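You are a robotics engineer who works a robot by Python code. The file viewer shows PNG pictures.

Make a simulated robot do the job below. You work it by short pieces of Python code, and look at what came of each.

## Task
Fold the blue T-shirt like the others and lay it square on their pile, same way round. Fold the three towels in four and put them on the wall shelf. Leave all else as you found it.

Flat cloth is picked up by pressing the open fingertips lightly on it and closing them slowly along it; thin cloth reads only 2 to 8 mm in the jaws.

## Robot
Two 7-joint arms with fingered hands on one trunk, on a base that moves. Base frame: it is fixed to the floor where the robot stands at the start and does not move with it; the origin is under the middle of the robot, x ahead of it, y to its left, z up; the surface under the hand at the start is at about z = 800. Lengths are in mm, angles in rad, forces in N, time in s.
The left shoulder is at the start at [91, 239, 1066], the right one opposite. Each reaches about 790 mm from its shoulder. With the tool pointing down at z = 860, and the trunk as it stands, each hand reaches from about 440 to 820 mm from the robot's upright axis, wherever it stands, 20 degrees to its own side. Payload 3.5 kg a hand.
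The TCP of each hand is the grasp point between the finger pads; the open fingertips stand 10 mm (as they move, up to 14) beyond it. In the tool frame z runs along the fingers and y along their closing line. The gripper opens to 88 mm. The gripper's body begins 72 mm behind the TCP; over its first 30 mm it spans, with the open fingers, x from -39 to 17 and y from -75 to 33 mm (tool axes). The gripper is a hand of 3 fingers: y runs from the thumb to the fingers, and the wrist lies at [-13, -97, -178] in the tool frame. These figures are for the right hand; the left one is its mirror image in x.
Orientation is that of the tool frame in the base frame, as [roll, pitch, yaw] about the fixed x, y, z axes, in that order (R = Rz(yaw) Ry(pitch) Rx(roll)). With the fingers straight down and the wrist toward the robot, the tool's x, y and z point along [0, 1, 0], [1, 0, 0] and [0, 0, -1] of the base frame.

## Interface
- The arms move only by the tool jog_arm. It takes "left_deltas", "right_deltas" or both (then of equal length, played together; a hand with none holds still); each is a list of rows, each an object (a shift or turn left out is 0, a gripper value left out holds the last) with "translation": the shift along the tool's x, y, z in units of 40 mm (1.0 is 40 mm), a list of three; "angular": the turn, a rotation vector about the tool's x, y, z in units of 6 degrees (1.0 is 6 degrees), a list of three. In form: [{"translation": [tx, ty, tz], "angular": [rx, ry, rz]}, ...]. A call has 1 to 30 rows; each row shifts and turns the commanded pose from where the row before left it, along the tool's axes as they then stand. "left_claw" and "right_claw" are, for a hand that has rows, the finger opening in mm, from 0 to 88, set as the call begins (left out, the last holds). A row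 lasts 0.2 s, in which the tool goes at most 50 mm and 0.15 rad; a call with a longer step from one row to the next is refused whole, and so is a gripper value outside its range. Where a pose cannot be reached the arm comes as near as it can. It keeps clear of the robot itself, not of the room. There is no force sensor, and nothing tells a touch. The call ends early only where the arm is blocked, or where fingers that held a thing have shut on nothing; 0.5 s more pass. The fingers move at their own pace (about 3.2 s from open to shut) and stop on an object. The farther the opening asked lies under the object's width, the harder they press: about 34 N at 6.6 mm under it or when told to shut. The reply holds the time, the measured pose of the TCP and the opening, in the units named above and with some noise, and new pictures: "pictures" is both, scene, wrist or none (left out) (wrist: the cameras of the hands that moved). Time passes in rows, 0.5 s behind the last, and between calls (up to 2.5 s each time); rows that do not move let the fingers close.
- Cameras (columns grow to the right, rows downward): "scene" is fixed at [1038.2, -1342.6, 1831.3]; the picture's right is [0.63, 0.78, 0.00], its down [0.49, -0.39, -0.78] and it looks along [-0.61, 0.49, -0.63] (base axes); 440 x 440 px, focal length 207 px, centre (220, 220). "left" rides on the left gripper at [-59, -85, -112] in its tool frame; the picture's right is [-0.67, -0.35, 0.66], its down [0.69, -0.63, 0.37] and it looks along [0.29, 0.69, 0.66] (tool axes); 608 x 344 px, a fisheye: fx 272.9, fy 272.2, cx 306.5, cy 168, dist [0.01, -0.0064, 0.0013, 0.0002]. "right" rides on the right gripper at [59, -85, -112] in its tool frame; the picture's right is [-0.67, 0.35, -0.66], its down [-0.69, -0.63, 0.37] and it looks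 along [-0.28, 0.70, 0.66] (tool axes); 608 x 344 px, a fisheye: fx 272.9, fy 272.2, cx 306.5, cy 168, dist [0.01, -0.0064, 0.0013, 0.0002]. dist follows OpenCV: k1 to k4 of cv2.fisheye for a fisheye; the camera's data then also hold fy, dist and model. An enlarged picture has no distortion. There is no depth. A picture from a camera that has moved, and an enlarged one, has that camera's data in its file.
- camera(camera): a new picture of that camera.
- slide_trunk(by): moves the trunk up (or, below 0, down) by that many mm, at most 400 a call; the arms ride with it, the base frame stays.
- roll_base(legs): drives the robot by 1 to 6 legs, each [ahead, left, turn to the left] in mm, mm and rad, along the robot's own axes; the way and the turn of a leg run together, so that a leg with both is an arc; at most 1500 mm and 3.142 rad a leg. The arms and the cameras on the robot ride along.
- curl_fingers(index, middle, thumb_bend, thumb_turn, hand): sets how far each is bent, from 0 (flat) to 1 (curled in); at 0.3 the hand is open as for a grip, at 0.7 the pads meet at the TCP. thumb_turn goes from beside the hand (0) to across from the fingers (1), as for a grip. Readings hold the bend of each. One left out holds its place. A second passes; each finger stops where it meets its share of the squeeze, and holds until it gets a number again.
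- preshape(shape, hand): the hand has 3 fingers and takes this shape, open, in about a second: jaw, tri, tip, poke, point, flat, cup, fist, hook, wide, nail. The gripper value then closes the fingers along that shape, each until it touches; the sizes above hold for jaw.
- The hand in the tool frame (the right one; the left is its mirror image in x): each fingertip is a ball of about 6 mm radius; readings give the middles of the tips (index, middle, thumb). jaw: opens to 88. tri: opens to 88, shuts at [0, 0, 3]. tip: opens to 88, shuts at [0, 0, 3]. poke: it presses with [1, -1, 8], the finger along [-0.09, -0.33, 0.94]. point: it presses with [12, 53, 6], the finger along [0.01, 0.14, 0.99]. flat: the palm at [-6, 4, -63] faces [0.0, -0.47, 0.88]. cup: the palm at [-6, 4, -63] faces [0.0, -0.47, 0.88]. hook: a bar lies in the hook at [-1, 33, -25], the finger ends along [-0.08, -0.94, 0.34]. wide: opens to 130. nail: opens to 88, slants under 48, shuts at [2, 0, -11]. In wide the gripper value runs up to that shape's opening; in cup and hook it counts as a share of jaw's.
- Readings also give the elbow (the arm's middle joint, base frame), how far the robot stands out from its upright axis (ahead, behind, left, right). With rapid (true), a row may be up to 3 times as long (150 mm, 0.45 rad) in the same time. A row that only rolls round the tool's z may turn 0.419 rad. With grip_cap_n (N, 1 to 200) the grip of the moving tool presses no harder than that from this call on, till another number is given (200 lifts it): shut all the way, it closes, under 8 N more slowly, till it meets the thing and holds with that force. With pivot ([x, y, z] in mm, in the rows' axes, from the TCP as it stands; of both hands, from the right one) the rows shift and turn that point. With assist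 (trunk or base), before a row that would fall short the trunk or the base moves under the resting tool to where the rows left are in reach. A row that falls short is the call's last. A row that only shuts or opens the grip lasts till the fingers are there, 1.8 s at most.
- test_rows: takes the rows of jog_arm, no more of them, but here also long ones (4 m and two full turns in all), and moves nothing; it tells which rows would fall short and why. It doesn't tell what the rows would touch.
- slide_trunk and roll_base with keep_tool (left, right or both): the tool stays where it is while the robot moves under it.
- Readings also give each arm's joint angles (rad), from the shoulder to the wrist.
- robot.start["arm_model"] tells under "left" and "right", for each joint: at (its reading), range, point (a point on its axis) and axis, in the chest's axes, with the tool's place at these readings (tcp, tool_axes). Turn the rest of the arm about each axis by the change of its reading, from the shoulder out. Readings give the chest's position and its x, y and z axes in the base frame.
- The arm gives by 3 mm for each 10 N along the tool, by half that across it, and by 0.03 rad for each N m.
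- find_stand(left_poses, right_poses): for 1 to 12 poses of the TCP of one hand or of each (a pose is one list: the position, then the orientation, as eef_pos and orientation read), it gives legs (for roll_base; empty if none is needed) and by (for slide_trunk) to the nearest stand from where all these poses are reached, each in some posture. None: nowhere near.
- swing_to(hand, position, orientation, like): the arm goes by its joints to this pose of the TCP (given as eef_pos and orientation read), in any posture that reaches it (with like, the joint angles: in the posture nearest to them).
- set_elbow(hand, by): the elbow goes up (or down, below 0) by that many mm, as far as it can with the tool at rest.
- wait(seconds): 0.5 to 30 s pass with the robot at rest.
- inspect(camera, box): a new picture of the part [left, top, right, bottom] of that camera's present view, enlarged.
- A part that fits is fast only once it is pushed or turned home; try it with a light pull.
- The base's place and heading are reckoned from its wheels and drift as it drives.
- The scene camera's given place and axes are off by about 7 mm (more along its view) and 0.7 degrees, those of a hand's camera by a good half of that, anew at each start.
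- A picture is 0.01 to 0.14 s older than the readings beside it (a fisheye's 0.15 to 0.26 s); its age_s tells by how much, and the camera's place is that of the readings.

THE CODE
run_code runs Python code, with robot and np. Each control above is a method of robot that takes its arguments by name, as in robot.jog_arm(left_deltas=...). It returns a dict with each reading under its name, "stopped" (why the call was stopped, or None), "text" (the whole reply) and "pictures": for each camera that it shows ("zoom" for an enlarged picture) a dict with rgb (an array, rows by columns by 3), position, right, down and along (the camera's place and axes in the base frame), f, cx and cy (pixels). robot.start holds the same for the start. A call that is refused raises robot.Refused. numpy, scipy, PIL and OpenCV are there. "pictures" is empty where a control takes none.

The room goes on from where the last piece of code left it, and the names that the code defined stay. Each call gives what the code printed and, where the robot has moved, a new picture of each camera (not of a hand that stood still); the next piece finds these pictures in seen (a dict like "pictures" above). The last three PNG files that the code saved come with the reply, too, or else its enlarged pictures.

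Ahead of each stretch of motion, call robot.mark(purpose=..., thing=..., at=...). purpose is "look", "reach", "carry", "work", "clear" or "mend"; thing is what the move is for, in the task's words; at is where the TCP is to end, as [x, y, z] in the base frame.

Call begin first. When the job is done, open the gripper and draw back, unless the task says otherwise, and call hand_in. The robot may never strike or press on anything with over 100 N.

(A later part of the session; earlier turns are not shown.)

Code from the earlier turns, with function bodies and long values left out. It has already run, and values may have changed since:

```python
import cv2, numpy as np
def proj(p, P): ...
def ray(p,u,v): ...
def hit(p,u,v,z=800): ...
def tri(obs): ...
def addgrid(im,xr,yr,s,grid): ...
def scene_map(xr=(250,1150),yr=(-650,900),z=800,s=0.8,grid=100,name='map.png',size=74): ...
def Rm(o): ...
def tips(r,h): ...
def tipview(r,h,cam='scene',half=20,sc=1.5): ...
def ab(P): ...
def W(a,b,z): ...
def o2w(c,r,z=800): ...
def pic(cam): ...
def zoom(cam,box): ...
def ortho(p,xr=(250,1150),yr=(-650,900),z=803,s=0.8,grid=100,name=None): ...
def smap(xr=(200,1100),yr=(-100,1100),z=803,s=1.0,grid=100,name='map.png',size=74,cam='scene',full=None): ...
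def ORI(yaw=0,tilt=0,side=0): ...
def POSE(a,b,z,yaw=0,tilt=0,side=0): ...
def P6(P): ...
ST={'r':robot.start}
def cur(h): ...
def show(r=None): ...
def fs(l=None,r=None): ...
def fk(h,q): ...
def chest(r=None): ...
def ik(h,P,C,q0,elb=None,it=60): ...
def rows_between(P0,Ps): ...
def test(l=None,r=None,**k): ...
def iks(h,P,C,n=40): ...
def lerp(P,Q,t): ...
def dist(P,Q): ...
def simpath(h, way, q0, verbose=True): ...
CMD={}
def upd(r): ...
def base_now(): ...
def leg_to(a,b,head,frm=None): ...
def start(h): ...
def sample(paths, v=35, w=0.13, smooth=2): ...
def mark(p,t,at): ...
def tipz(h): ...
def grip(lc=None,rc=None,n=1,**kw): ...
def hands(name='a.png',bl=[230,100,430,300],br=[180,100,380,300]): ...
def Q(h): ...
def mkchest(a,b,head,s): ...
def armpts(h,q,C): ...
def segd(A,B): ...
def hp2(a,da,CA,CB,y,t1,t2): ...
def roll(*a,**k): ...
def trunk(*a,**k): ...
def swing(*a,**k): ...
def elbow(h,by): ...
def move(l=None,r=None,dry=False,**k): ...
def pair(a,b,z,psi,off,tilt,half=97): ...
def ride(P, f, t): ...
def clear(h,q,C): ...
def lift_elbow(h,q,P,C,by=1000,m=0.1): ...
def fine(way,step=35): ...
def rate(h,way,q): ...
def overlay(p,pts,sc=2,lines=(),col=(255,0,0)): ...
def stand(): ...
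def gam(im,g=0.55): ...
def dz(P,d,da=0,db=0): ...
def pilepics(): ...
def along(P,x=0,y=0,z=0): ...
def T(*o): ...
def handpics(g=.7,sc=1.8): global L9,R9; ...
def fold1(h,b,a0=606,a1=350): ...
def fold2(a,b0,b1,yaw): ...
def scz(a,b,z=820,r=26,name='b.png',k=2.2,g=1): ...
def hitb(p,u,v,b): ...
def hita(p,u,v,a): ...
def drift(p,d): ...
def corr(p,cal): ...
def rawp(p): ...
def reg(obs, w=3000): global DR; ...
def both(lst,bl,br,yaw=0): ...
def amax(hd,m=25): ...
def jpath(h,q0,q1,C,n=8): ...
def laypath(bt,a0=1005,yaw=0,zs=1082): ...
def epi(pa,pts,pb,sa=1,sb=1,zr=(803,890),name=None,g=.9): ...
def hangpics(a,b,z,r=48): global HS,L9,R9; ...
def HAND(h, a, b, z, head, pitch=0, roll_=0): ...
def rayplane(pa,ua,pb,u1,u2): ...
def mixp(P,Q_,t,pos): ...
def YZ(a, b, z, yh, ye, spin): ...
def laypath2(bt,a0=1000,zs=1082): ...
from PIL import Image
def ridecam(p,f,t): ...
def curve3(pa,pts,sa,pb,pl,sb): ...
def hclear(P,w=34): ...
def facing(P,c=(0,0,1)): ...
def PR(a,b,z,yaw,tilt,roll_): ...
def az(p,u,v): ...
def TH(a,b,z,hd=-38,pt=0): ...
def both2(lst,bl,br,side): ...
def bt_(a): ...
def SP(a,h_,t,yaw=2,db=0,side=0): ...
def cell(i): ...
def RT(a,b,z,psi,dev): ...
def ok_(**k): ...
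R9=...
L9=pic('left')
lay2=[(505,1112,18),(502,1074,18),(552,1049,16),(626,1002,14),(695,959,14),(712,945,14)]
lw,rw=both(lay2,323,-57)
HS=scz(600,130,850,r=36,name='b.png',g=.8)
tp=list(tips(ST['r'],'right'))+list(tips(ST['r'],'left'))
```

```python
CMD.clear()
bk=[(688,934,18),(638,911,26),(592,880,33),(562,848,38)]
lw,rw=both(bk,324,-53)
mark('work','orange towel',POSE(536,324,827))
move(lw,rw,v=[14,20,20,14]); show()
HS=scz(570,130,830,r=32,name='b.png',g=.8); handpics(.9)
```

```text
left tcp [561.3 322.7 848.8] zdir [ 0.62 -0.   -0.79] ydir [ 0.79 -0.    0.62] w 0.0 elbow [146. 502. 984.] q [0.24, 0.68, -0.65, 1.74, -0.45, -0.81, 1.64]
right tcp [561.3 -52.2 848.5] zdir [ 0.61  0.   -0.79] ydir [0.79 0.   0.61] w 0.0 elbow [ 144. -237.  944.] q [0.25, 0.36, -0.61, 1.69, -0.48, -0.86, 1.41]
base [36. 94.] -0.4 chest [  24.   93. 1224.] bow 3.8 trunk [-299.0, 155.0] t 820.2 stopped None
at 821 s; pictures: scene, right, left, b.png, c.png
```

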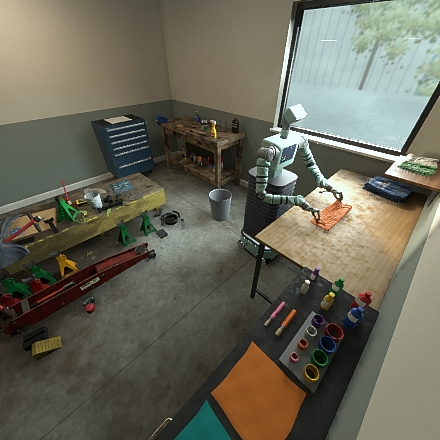

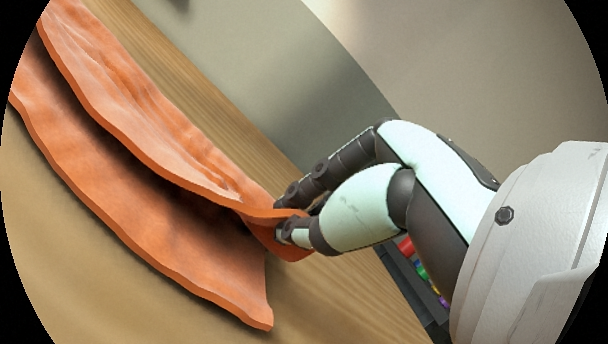

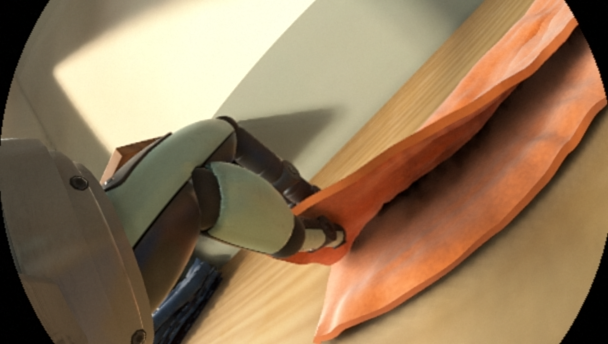

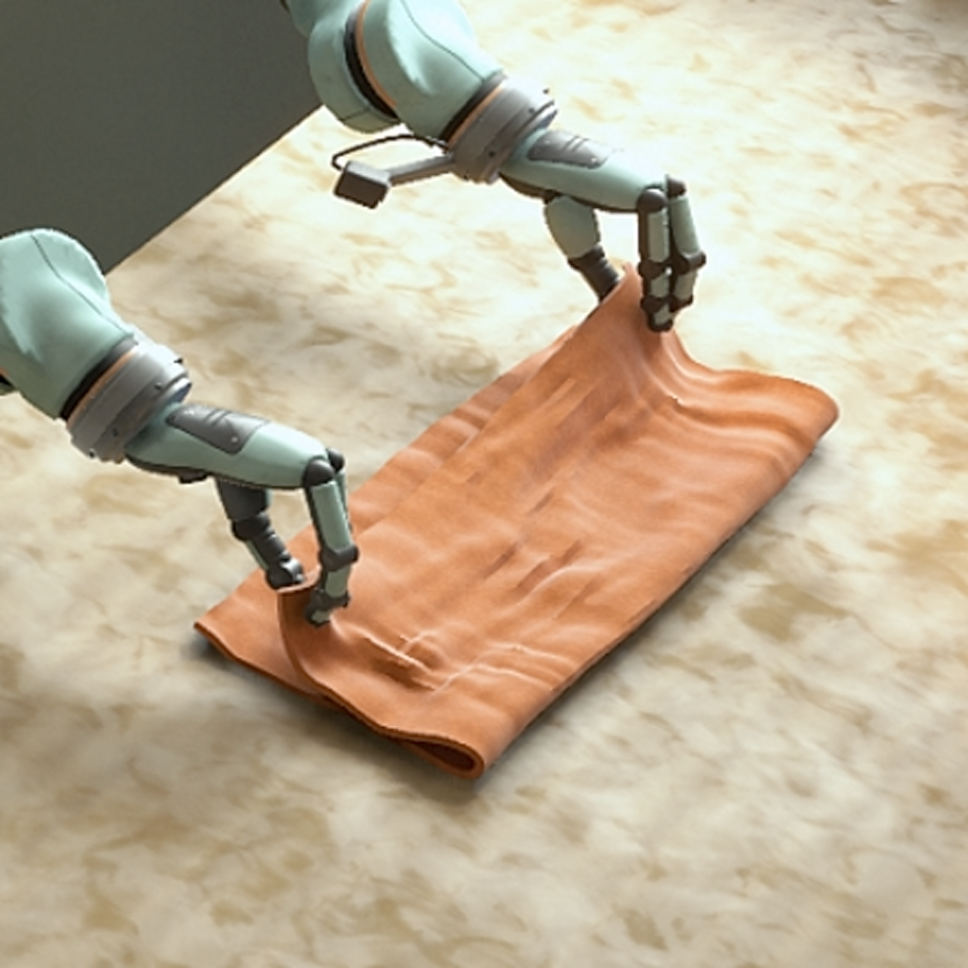

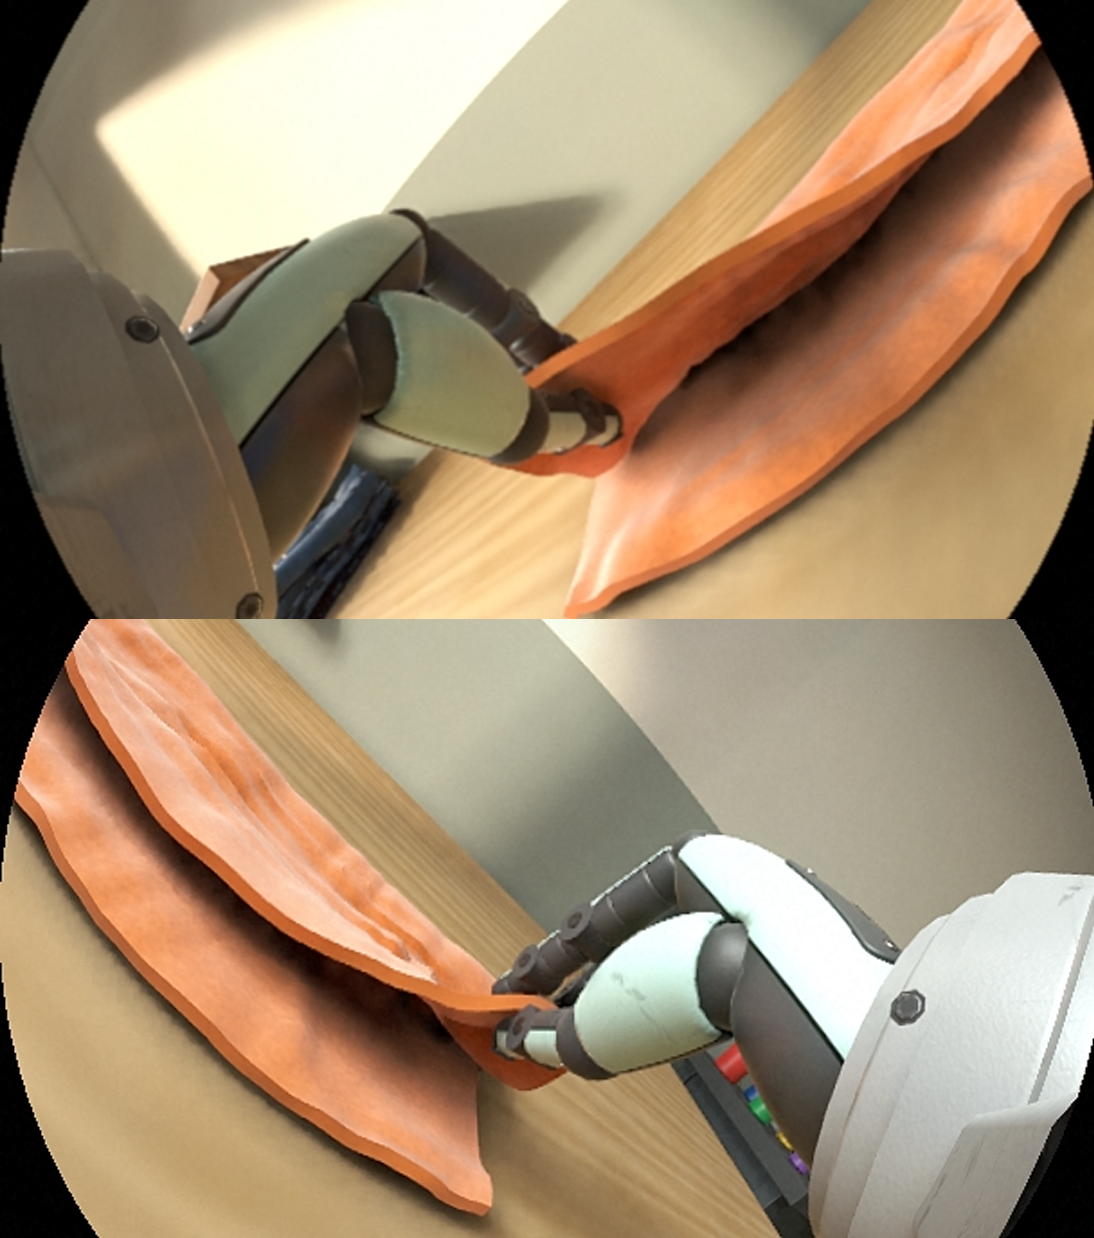

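```python
print('L',[ab(hit(L9,u/1.8,v/1.8,806)).round().tolist() for u,v in [(568,614),(640,578),(760,515),(880,425),(980,325),(1085,185)]],'side',[ab(hit(L9,u/1.8,v/1.8,809)).round().tolist() for u,v in [(580,560),(595,490)]])
print('R',[ab(hit(R9,u/1.8,(v-619)/1.8,806)).round().tolist() for u,v in [(487,1209),(400,1162),(280,1092),(150,972),(60,860)]],'side',[ab(hit(R9,u/1.8,(v-619)/1.8,809)).round().tolist() for u,v in [(480,1150),(477,1080)]])
print('Rcorner tri',T((R9,487/1.8,(1207-619)/1.8),(HS,196/2.2,627/2.2)))
for n,(u,v,z_) in dict(rc=(196,627,809),foldR=(483,768,812),foldM=(660,603,812),foldL=(838,415,814)).items():
    print(n,ab(hit(HS,u/2.2,v/2.2,z_)).round())
print('top R corner',[ab(hitb(HS,280/2.2,592/2.2,b)*0+W(*hitb(HS,280/2.2,592/2.2,b))).round().tolist() for b in (-80,-72)])
```

```text
L [[525.0, 364.0, 806.0], [523.0, 335.0, 806.0], [517.0, 296.0, 806.0], [514.0, 261.0, 806.0], [514.0, 228.0, 806.0], [513.0, 179.0, 806.0]] side [[543.0, 358.0, 809.0], [579.0, 354.0, 809.0]]
R [[520.0, -73.0, 806.0], [517.0, -42.0, 806.0], [512.0, -7.0, 806.0], [511.0, 33.0, 806.0], [511.0, 69.0, 806.0]] side [[540.0, -67.0, 809.0], [577.0, -66.0, 809.0]]
Rcorner tri ([514.0, -67.0, 812.0], 0.3)
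rc [512. -64. 809.]
foldR [661. -62. 812.]
foldM [663. 128. 812.]
foldL [657. 364. 814.]
top R corner [[550.0, -80.0, 864.0], [547.0, -72.0, 858.0]]
at 821 s; pictures: none, as the robot has not moved
```

```python
aL,aR,bL,bR=548,540,331,-45
fl=POSE(aL,bL,827,0,40); fr=POSE(aR,bR,827,0,40)
move([fl],[fr],v=9)
print(tipz('left'),tipz('right'))
mark('clear','orange towel',POSE(aL-22,bL,895))
move([POSE(aL+3,bL,836,0,40),POSE(aL-12,bL,850,0,40),POSE(aL-22,bL,895,0,36)],[POSE(aR+3,bR,836,0,40),POSE(aR-13,bR-3,850,0,40),POSE(aR-24,bR-12,896,0,36)],v=[2,7,14],lc=42,rc=42)
show(); HS=scz(580,140,830,r=32,name='b.png',g=.8); handpics(.9)
```

```text
[[552.8, 325.0, 826.9], [551.8, 335.4, 825.0], [543.2, 328.1, 818.1]] [[544.8, -38.1, 826.5], [544.7, -57.9, 825.2], [536.0, -47.5, 819.4]]
left tcp [526.  330.4 895. ] zdir [ 0.59 -0.01 -0.81] ydir [0.81 0.   0.59] w 41.4 elbow [ 125.  533. 1003.] q [0.17, 0.79, -0.6, 2.01, -0.21, -0.96, 1.54]
right tcp [515.3 -57.1 896. ] zdir [ 0.58  0.   -0.81] ydir [0.81 0.   0.58] w 42.3 elbow [ 114. -254.  944.] q [0.16, 0.42, -0.59, 2.0, -0.26, -1.06, 1.26]
base [36. 94.] -0.4 chest [  24.   93. 1224.] bow 3.8 trunk [-299.0, 155.0] t 824.9 stopped None
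at 825 s; pictures: scene, right, left, b.png, c.png
```

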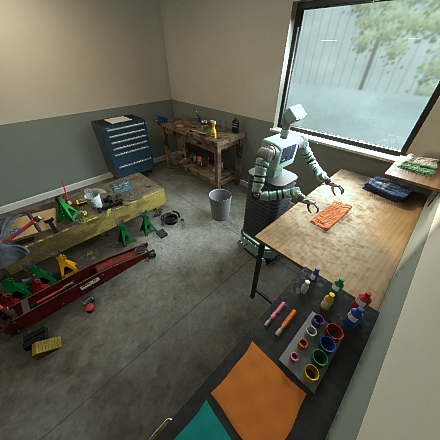

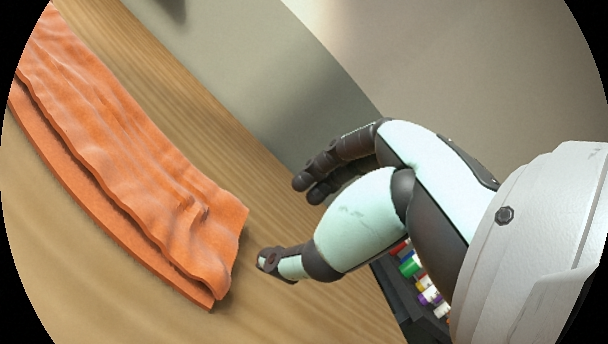

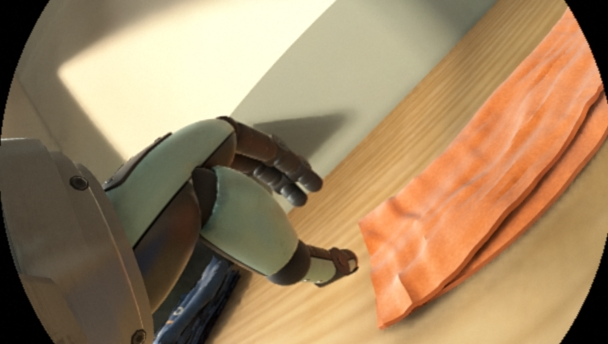

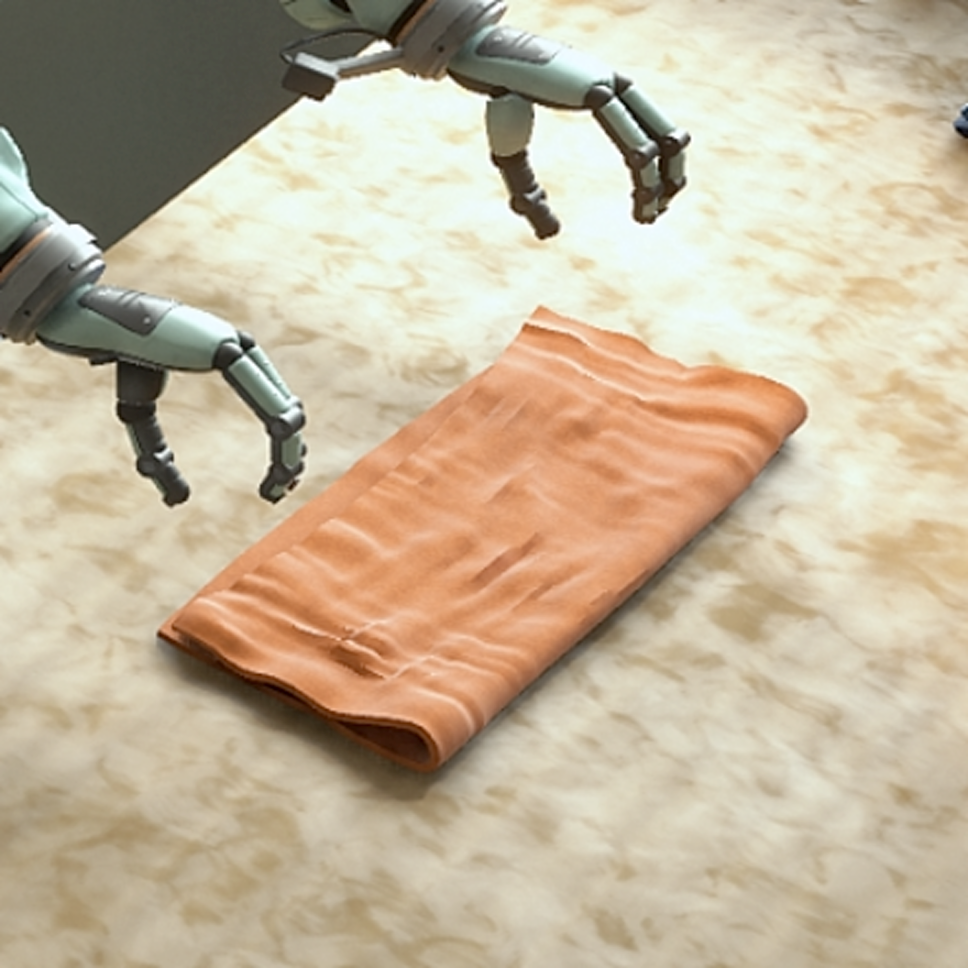

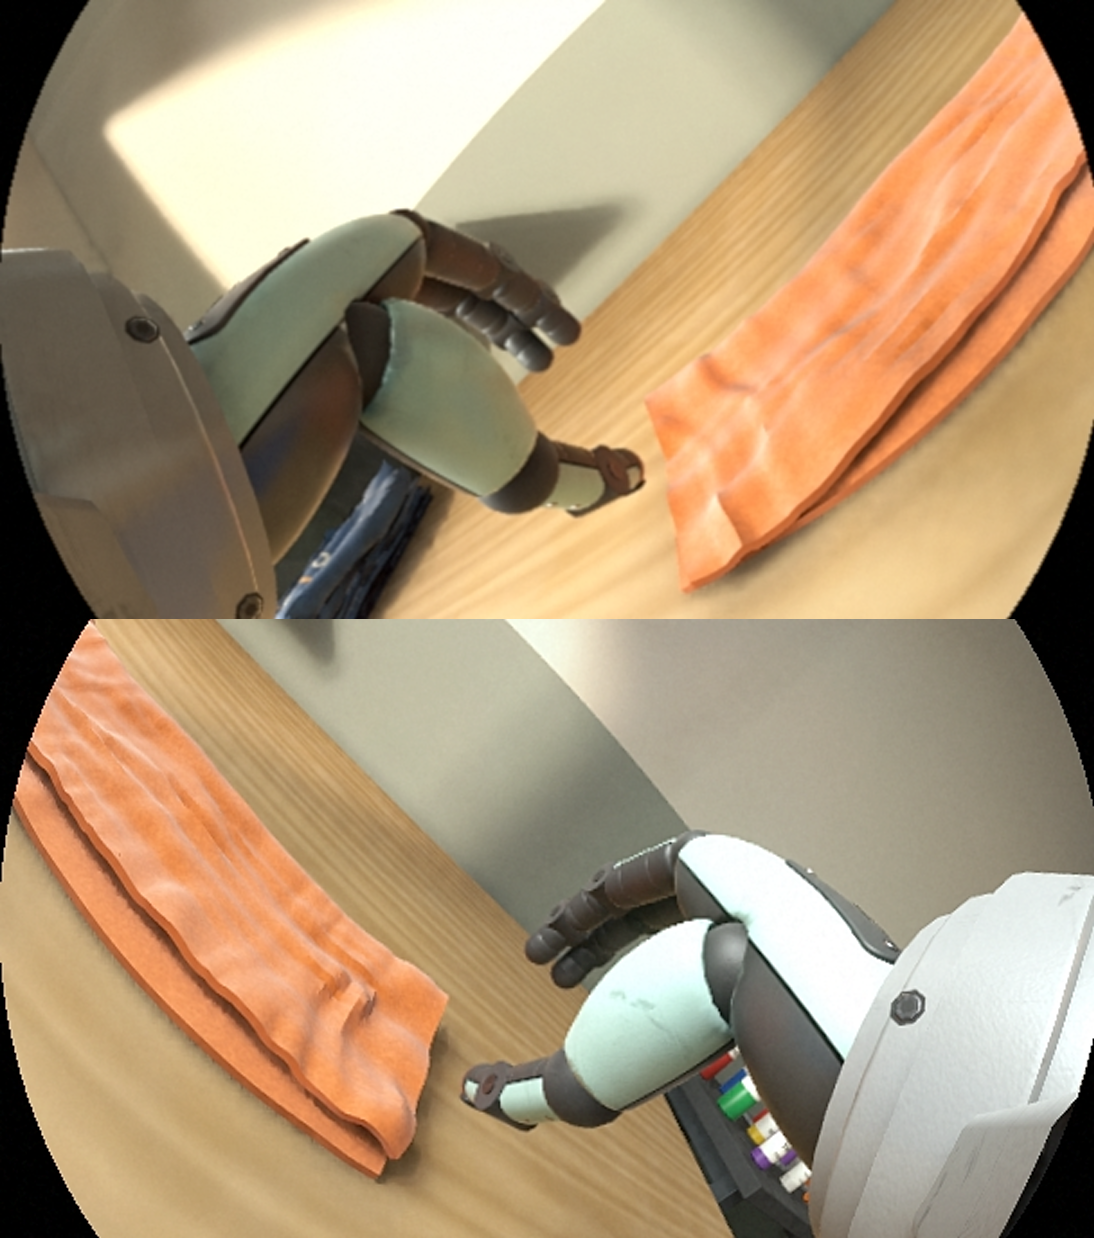

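```python
cL=ab(hit(L9,685/1.8,588/1.8,811)); cR=ab(hit(R9,383/1.8,(1176-619)/1.8,807)); print(cL.round(),cR.round(),ab(hit(R9,397/1.8,(1155-619)/1.8,813)).round(),'fold',ab(hit(L9,646/1.8,402/1.8,820)).round(),ab(hit(R9,448/1.8,(997-619)/1.8,820)).round())
Pp=POSE(587,159,814.5,-90,1.2)
mark('reach','orange towel',Pp)
roll((18,320,-45))
Pa=POSE(585,159,862,-90,5)
simpath('left',[(start('left'),chest()),(Pa,chest()),(Pp,chest()),(POSE(587,165,1085,-88,4),chest())],Q('left'))
move([Pa],v=22,w=.11,lc=68)
show(); print(tipz('left'))
HS=scz(585,145,830,r=32,name=None); Image.fromarray(gam(overlay(HS,list(tips(ST['r'],'left')),2.2),.8)).save('b.png')
L9=pic('left'); Image.fromarray(cv2.resize(L9['rgb'],None,fx=2,fy=2,interpolation=cv2.INTER_CUBIC)).save('c.png')
```

```text
[515. 356. 811.] [511. -68. 807.] [519. -69. 813.] fold [655. 357. 820.] [657. -74. 820.]
  left [533. 137. 895.] q [ 0.18  0.79 -0.6   2.   -0.21 -0.96  1.54] elb [ 391.  561. 1002.] margin 0.51 err 0.0
  left [585. 159. 862.] q [ 1.56  1.09 -2.33  1.5   0.8   0.29  0.75] elb [ 517.  420. 1263.] margin 0.23 err 0.2
  left [587. 159. 814.] q [ 1.48  0.96 -2.36  1.36  0.8   0.31  0.78] elb [ 514.  392. 1230.] margin 0.21 err 0.0
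  left [ 587.  165. 1085.] q [ 2.25  1.36 -2.53  1.75 -0.48  0.47  2.1 ] elb [ 473.  492. 1396.] margin 0.03 err 0.4
left tcp [584.7 157.5 861.2] zdir [ 0.   -0.08 -1.  ] ydir [ 0.   -1.    0.08] w 68.4 elbow [ 519.  424. 1263.] q [1.55, 1.11, -2.3, 1.53, 0.78, 0.26, 0.77]
right tcp [ 253.2 -131.9  896. ] zdir [ 0.42 -0.41 -0.81] ydir [ 0.58 -0.57  0.58] w 42.3 elbow [-171.   11.  943.] q [0.16, 0.42, -0.59, 2.0, -0.27, -1.06, 1.26]
base [ 17. 314.] -45.3 chest [  10.  320. 1224.] bow 3.9 trunk [-299.0, 155.0] t 830.7 stopped None
[[579.4, 117.5, 861.0], [593.0, 117.5, 862.0], [585.2, 196.8, 854.8]]
at 831 s; pictures: scene, right, left, b.png, c.png
```

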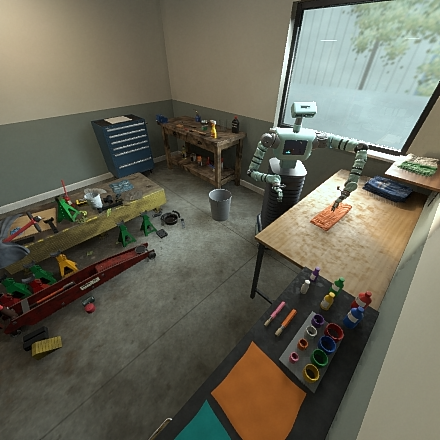

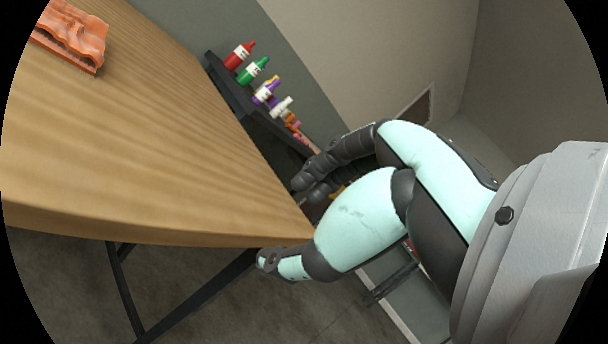

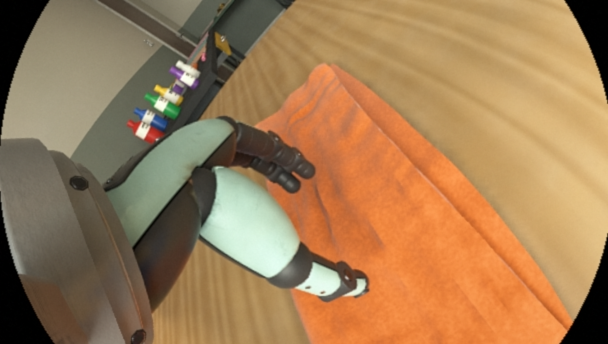

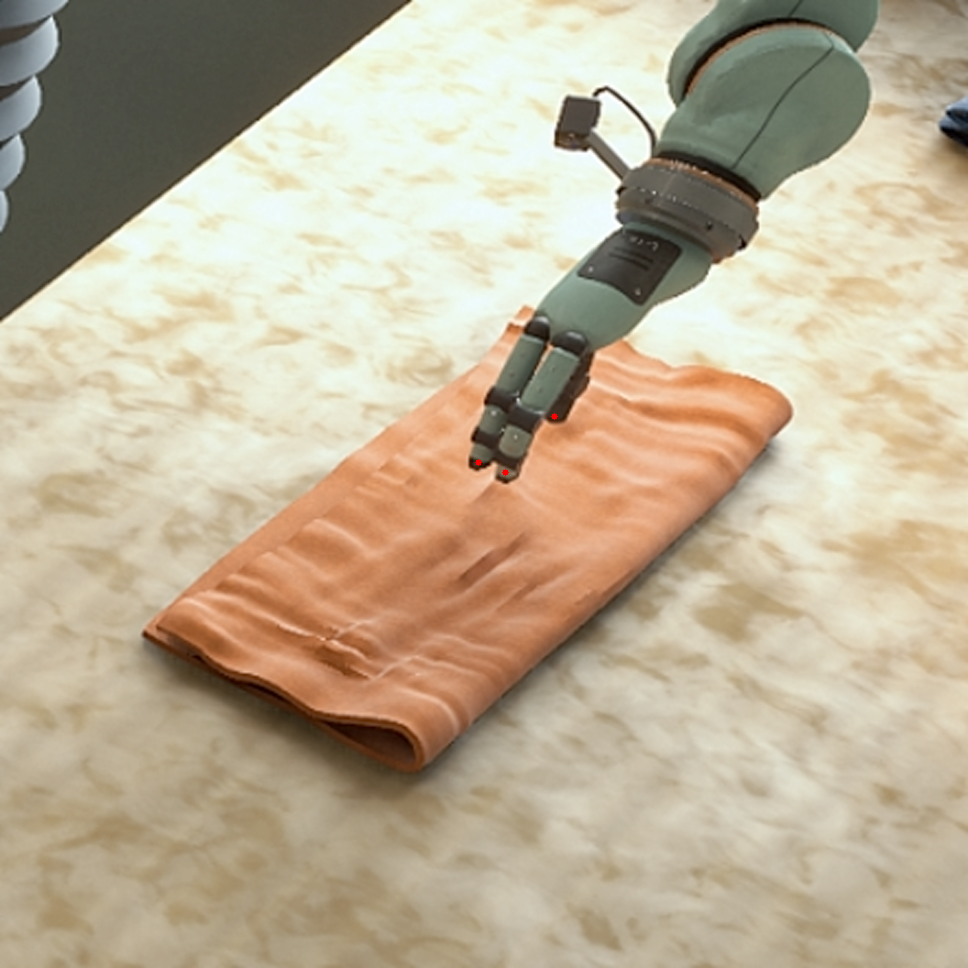

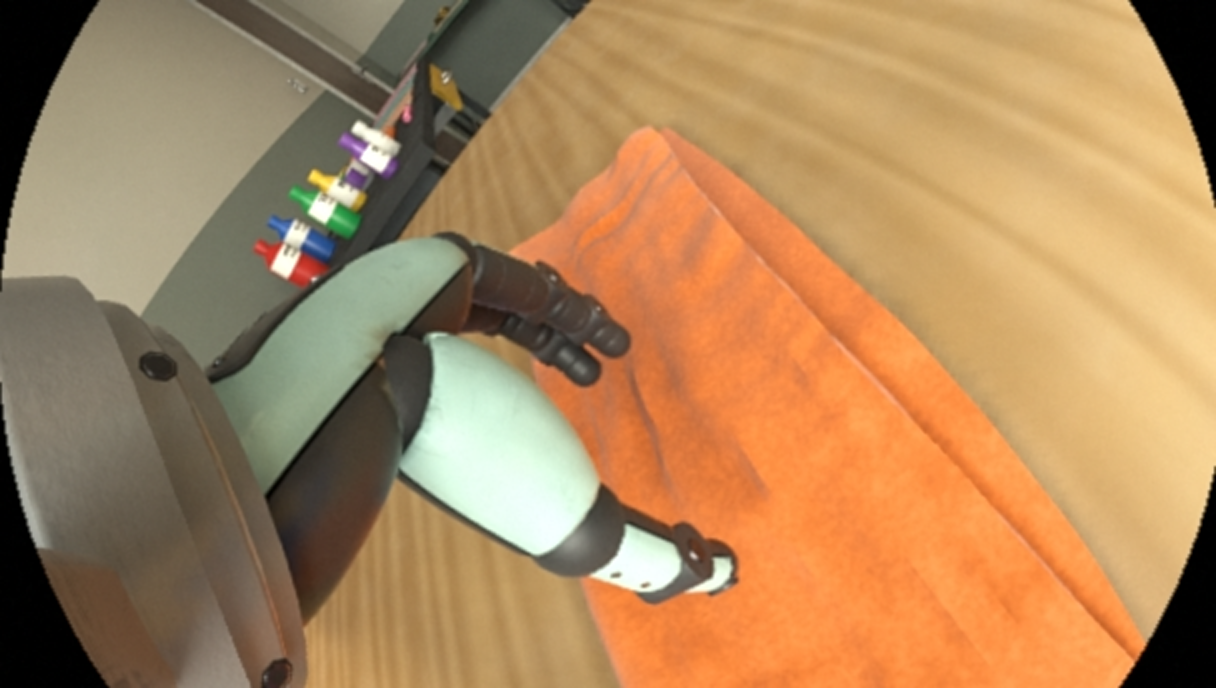

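```python
print('low edge',[ab(hit(L9,u/2,v/2,808)).round().tolist() for u,v in [(668,128),(780,210),(900,320),(1010,450),(1140,640)]])
print('top edge',[ab(hit(L9,u/2,v/2,814)).round().tolist() for u,v in [(660,133),(750,250),(880,385),(1000,515),(1130,660)]])
print('fold',[ab(hit(L9,u/2,v/2,822)).round().tolist() for u,v in [(535,375),(585,590),(620,685)]])
print('right end',[ab(hit(L9,u/2,v/2,816)).round().tolist() for u,v in [(640,128),(610,165),(565,210),(515,248)]])
for n,(u,v,z_) in dict(rc=(143,633,809),foldR=(422,766,812),foldL=(793,410,816),lc=(525,306,813)).items():
    print(n,ab(hit(HS,u/2.2,v/2.2,z_)).round())
```

```text
low edge [[509.0, -53.0, 808.0], [507.0, 72.0, 808.0], [508.0, 152.0, 808.0], [511.0, 210.0, 808.0], [514.0, 275.0, 808.0]]
top edge [[515.0, -44.0, 814.0], [528.0, 83.0, 814.0], [527.0, 168.0, 814.0], [524.0, 223.0, 814.0], [519.0, 276.0, 814.0]]
fold [[646.0, 46.0, 822.0], [653.0, 163.0, 822.0], [651.0, 202.0, 822.0]]
right end [[521.0, -65.0, 816.0], [551.0, -60.0, 816.0], [592.0, -65.0, 816.0], [639.0, -86.0, 816.0]]
rc [512. -71. 809.]
foldR [655. -66. 812.]
foldL [656. 366. 816.]
lc [509. 361. 813.]
at 831 s; pictures: none, as the robot has not moved
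```

```python
CMD.clear()
Pp=POSE(585,160,814.5,-90,1.2)
move([POSE(585,160,826,-90,1.5),Pp],v=[14,5])
print(tipz('left'))
mark('work','orange towel',Pp)
move([Pp],lc=0,hold=12,grip_cap_n=20)
show(); print(tipz('left'),ST['r']['left_fingertips'])
HS=scz(585,145,830,r=32,name='b.png',g=.8); L9=pic('left'); Image.fromarray(cv2.resize(L9['rgb'],None,fx=2,fy=2,interpolation=cv2.INTER_CUBIC)).save('c.png')
```

```text
[[579.4, 120.1, 813.6], [593.0, 120.0, 814.5], [585.5, 200.3, 812.2]]
left tcp [584.5 159.3 816.5] zdir [ 0.   -0.03 -1.  ] ydir [ 0.   -1.    0.03] w 0.0 elbow [ 518.  402. 1232.] q [1.46, 1.01, -2.3, 1.41, 0.78, 0.27, 0.79]
right tcp [ 252.9 -131.7  896. ] zdir [ 0.42 -0.41 -0.81] ydir [ 0.58 -0.57  0.58] w 42.3 elbow [-171.   11.  943.] q [0.16, 0.42, -0.59, 2.0, -0.26, -1.06, 1.26]
base [ 17. 314.] -45.3 chest [   9.  320. 1224.] bow 3.9 trunk [-299.0, 155.0] t 837.9 stopped None
[[579.8, 159.1, 813.7], [591.5, 156.5, 812.8], [584.1, 174.7, 812.8]] [[-4.7, 0.1, 2.8], [7.0, 2.7, 3.8], [-0.4, -15.5, 3.3]]
at 838 s; pictures: scene, left, b.png, c.png
```

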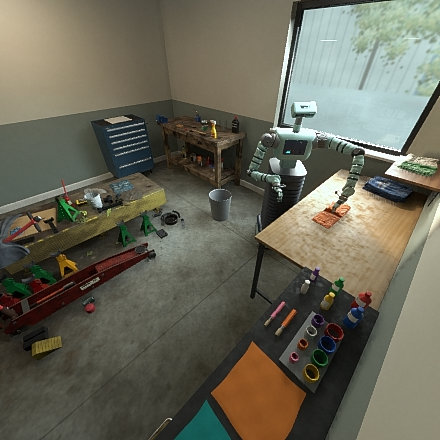

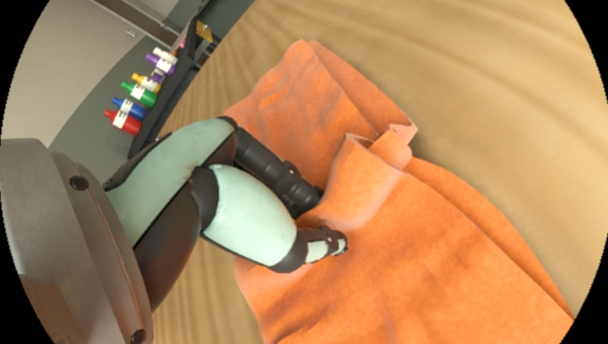

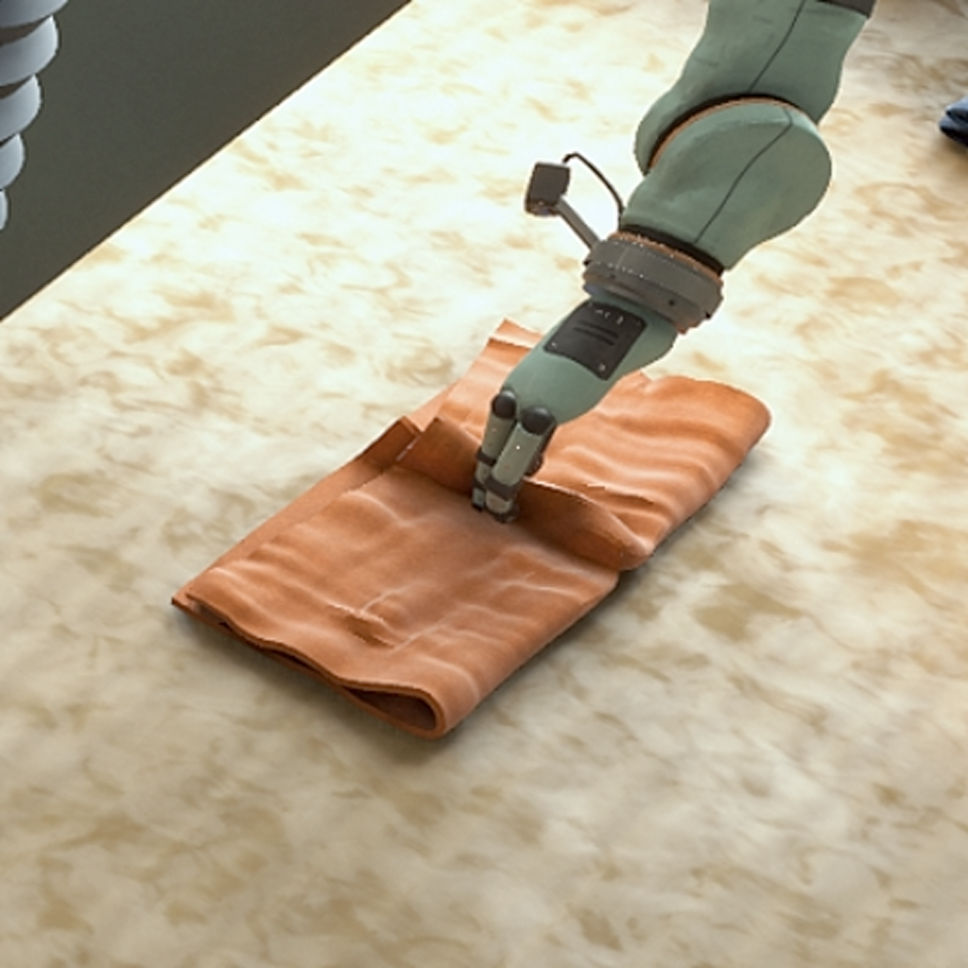

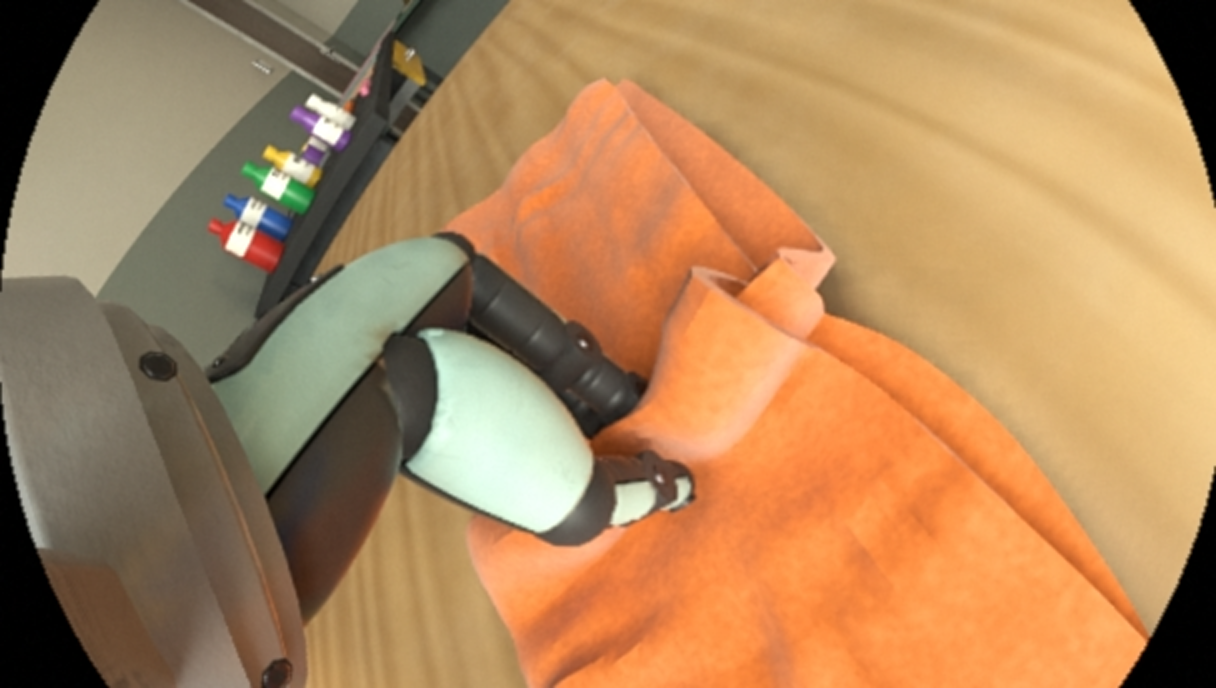

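```python
for n,(u,v,z_) in dict(rc=(172,602,809),foldR=(443,730,812),foldL=(770,415,816),lc=(503,320,813)).items():
    print(n,ab(hit(HS,u/2.2,v/2.2,z_)).round())
up=[POSE(585,160,850,-90,1.2),POSE(585,160,980,-89,1),POSE(585,162,1075,-84,2)]
print(ok_(l=up,v=[9,18,18]))
mark('work','orange towel',up[-1])
move(up,v=[9,18,18],hold=1)
show(); print(ST['r']['left_fingertips'])
HS=scz(585,160,970,r=26,name='b.png',g=.8); handpics(.9)
```

```text
rc [509. -37. 809.]
foldR [650. -33. 812.]
foldL [650. 351. 816.]
lc [507. 337. 813.]
True
left tcp [ 585.5  163.6 1075. ] zdir [-0.   -0.03 -1.  ] ydir [ 0.1  -0.99  0.03] w 0.0 elbow [ 472.  486. 1402.] q [2.27, 1.34, -2.56, 1.79, -0.59, 0.41, 2.31]
right tcp [ 253.2 -131.7  895.8] zdir [ 0.42 -0.41 -0.81] ydir [ 0.58 -0.57  0.58] w 42.3 elbow [-171.   11.  944.] q [0.16, 0.42, -0.59, 2.0, -0.27, -1.06, 1.26]
base [ 17. 314.] -45.3 chest [  10.  320. 1224.] bow 3.8 trunk [-299.0, 155.0] t 841.8 stopped None
[[-4.7, 0.1, 2.8], [7.0, 2.7, 3.8], [1.0, -14.2, 2.5]]
at 843 s; pictures: scene, left, b.png, c.png
```

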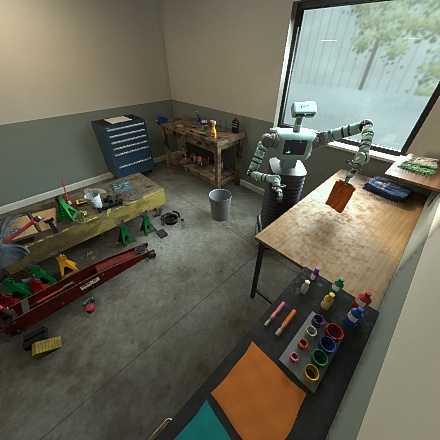

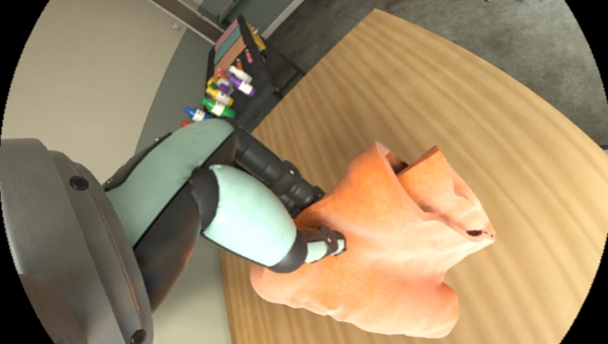

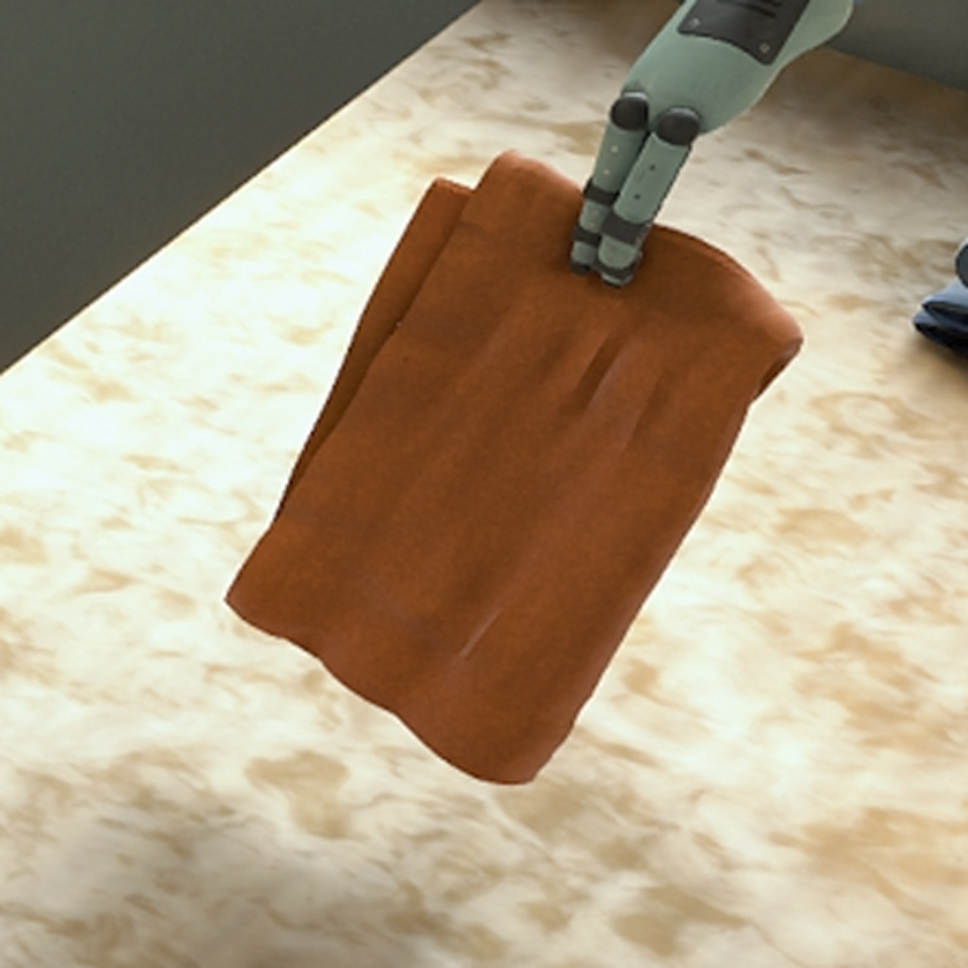

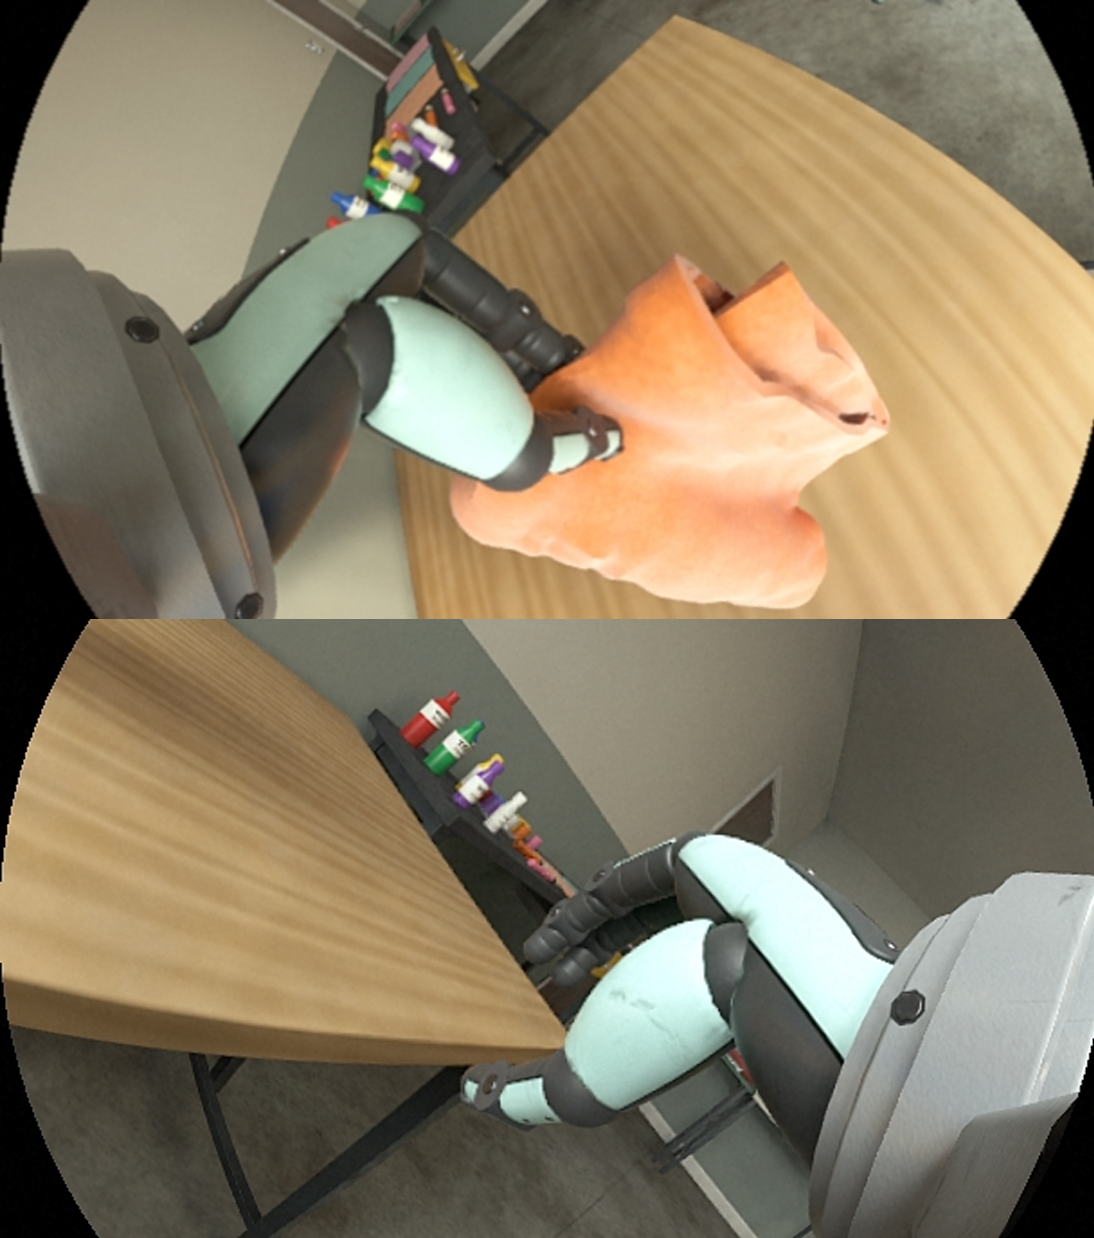

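```python
for uv in [(888,428),(840,462),(800,495),(815,520),(826,560),(815,595),(790,607)]:
    print(uv,ab(hit(L9,uv[0]/1.8,uv[1]/1.8,895)).round())
print('finger side',[hitb(HS,u/2.2,v/2.2,150).round().tolist() for u,v in [(226,600),(320,660),(400,718),(470,775),(530,781)]])
print(T((L9,680/1.8,256/1.8),(HS,508/2.2,152/2.2)),T((L9,783/1.8,263/1.8),(HS,440/2.2,179/2.2)))
LZ=zoom('left',[350,130,530,310]); Image.fromarray(gam(cv2.resize(LZ['rgb'],None,fx=1.6,fy=1.6,interpolation=cv2.INTER_CUBIC),1.4)).save('a.png')
stS=(48,420,-68); Cn=mkchest(*stS,210)
P0=ride(dz(start('left'),79),stand(),stS); print(ab(P0[0]).round())
q0=ik('left',P0,Cn,Q('left'))[0]; print(q0.round(2))
for a in (620,660,700,780,860,920,960,985):
    row=[]
    for t in (0,8,16,24,32):
        s_=iks('left',SP(a,130 if a<800 else 60,t,0),Cn,n=6); row.append((t,len(s_)))
    print(a,row)
```

```text
(888, 428) [512. 187. 895.]
(840, 462) [545. 187. 895.]
(800, 495) [575. 190. 895.]
(815, 520) [574. 208. 895.]
(826, 560) [578. 231. 895.]
(815, 595) [592. 247. 895.]
(790, 607) [608. 246. 895.]
finger side [[505.0, 150.0, 877.0], [549.0, 150.0, 869.0], [588.0, 150.0, 859.0], [621.0, 150.0, 848.0], [643.0, 150.0, 857.0]]
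([534.0, 169.0, 1099.0], 1.7) ([514.0, 173.0, 1077.0], 0.3)
[ 514.   61. 1154.]
[ 2.03  1.23 -2.43  1.62 -0.53  0.48  2.24]
620 [(0, 5), (8, 1), (16, 1), (24, 0), (32, 0)]
660 [(0, 0), (8, 3), (16, 3), (24, 4), (32, 4)]
700 [(0, 2), (8, 3), (16, 1), (24, 1), (32, 2)]
780 [(0, 1), (8, 4), (16, 2), (24, 3), (32, 4)]
860 [(0, 2), (8, 3), (16, 5), (24, 3), (32, 6)]
920 [(0, 4), (8, 5), (16, 6), (24, 5), (32, 4)]
960 [(0, 0), (8, 3), (16, 2), (24, 4), (32, 5)]
985 [(0, 0), (8, 0), (16, 4), (24, 6), (32, 4)]
at 843 s; pictures: a.png
```

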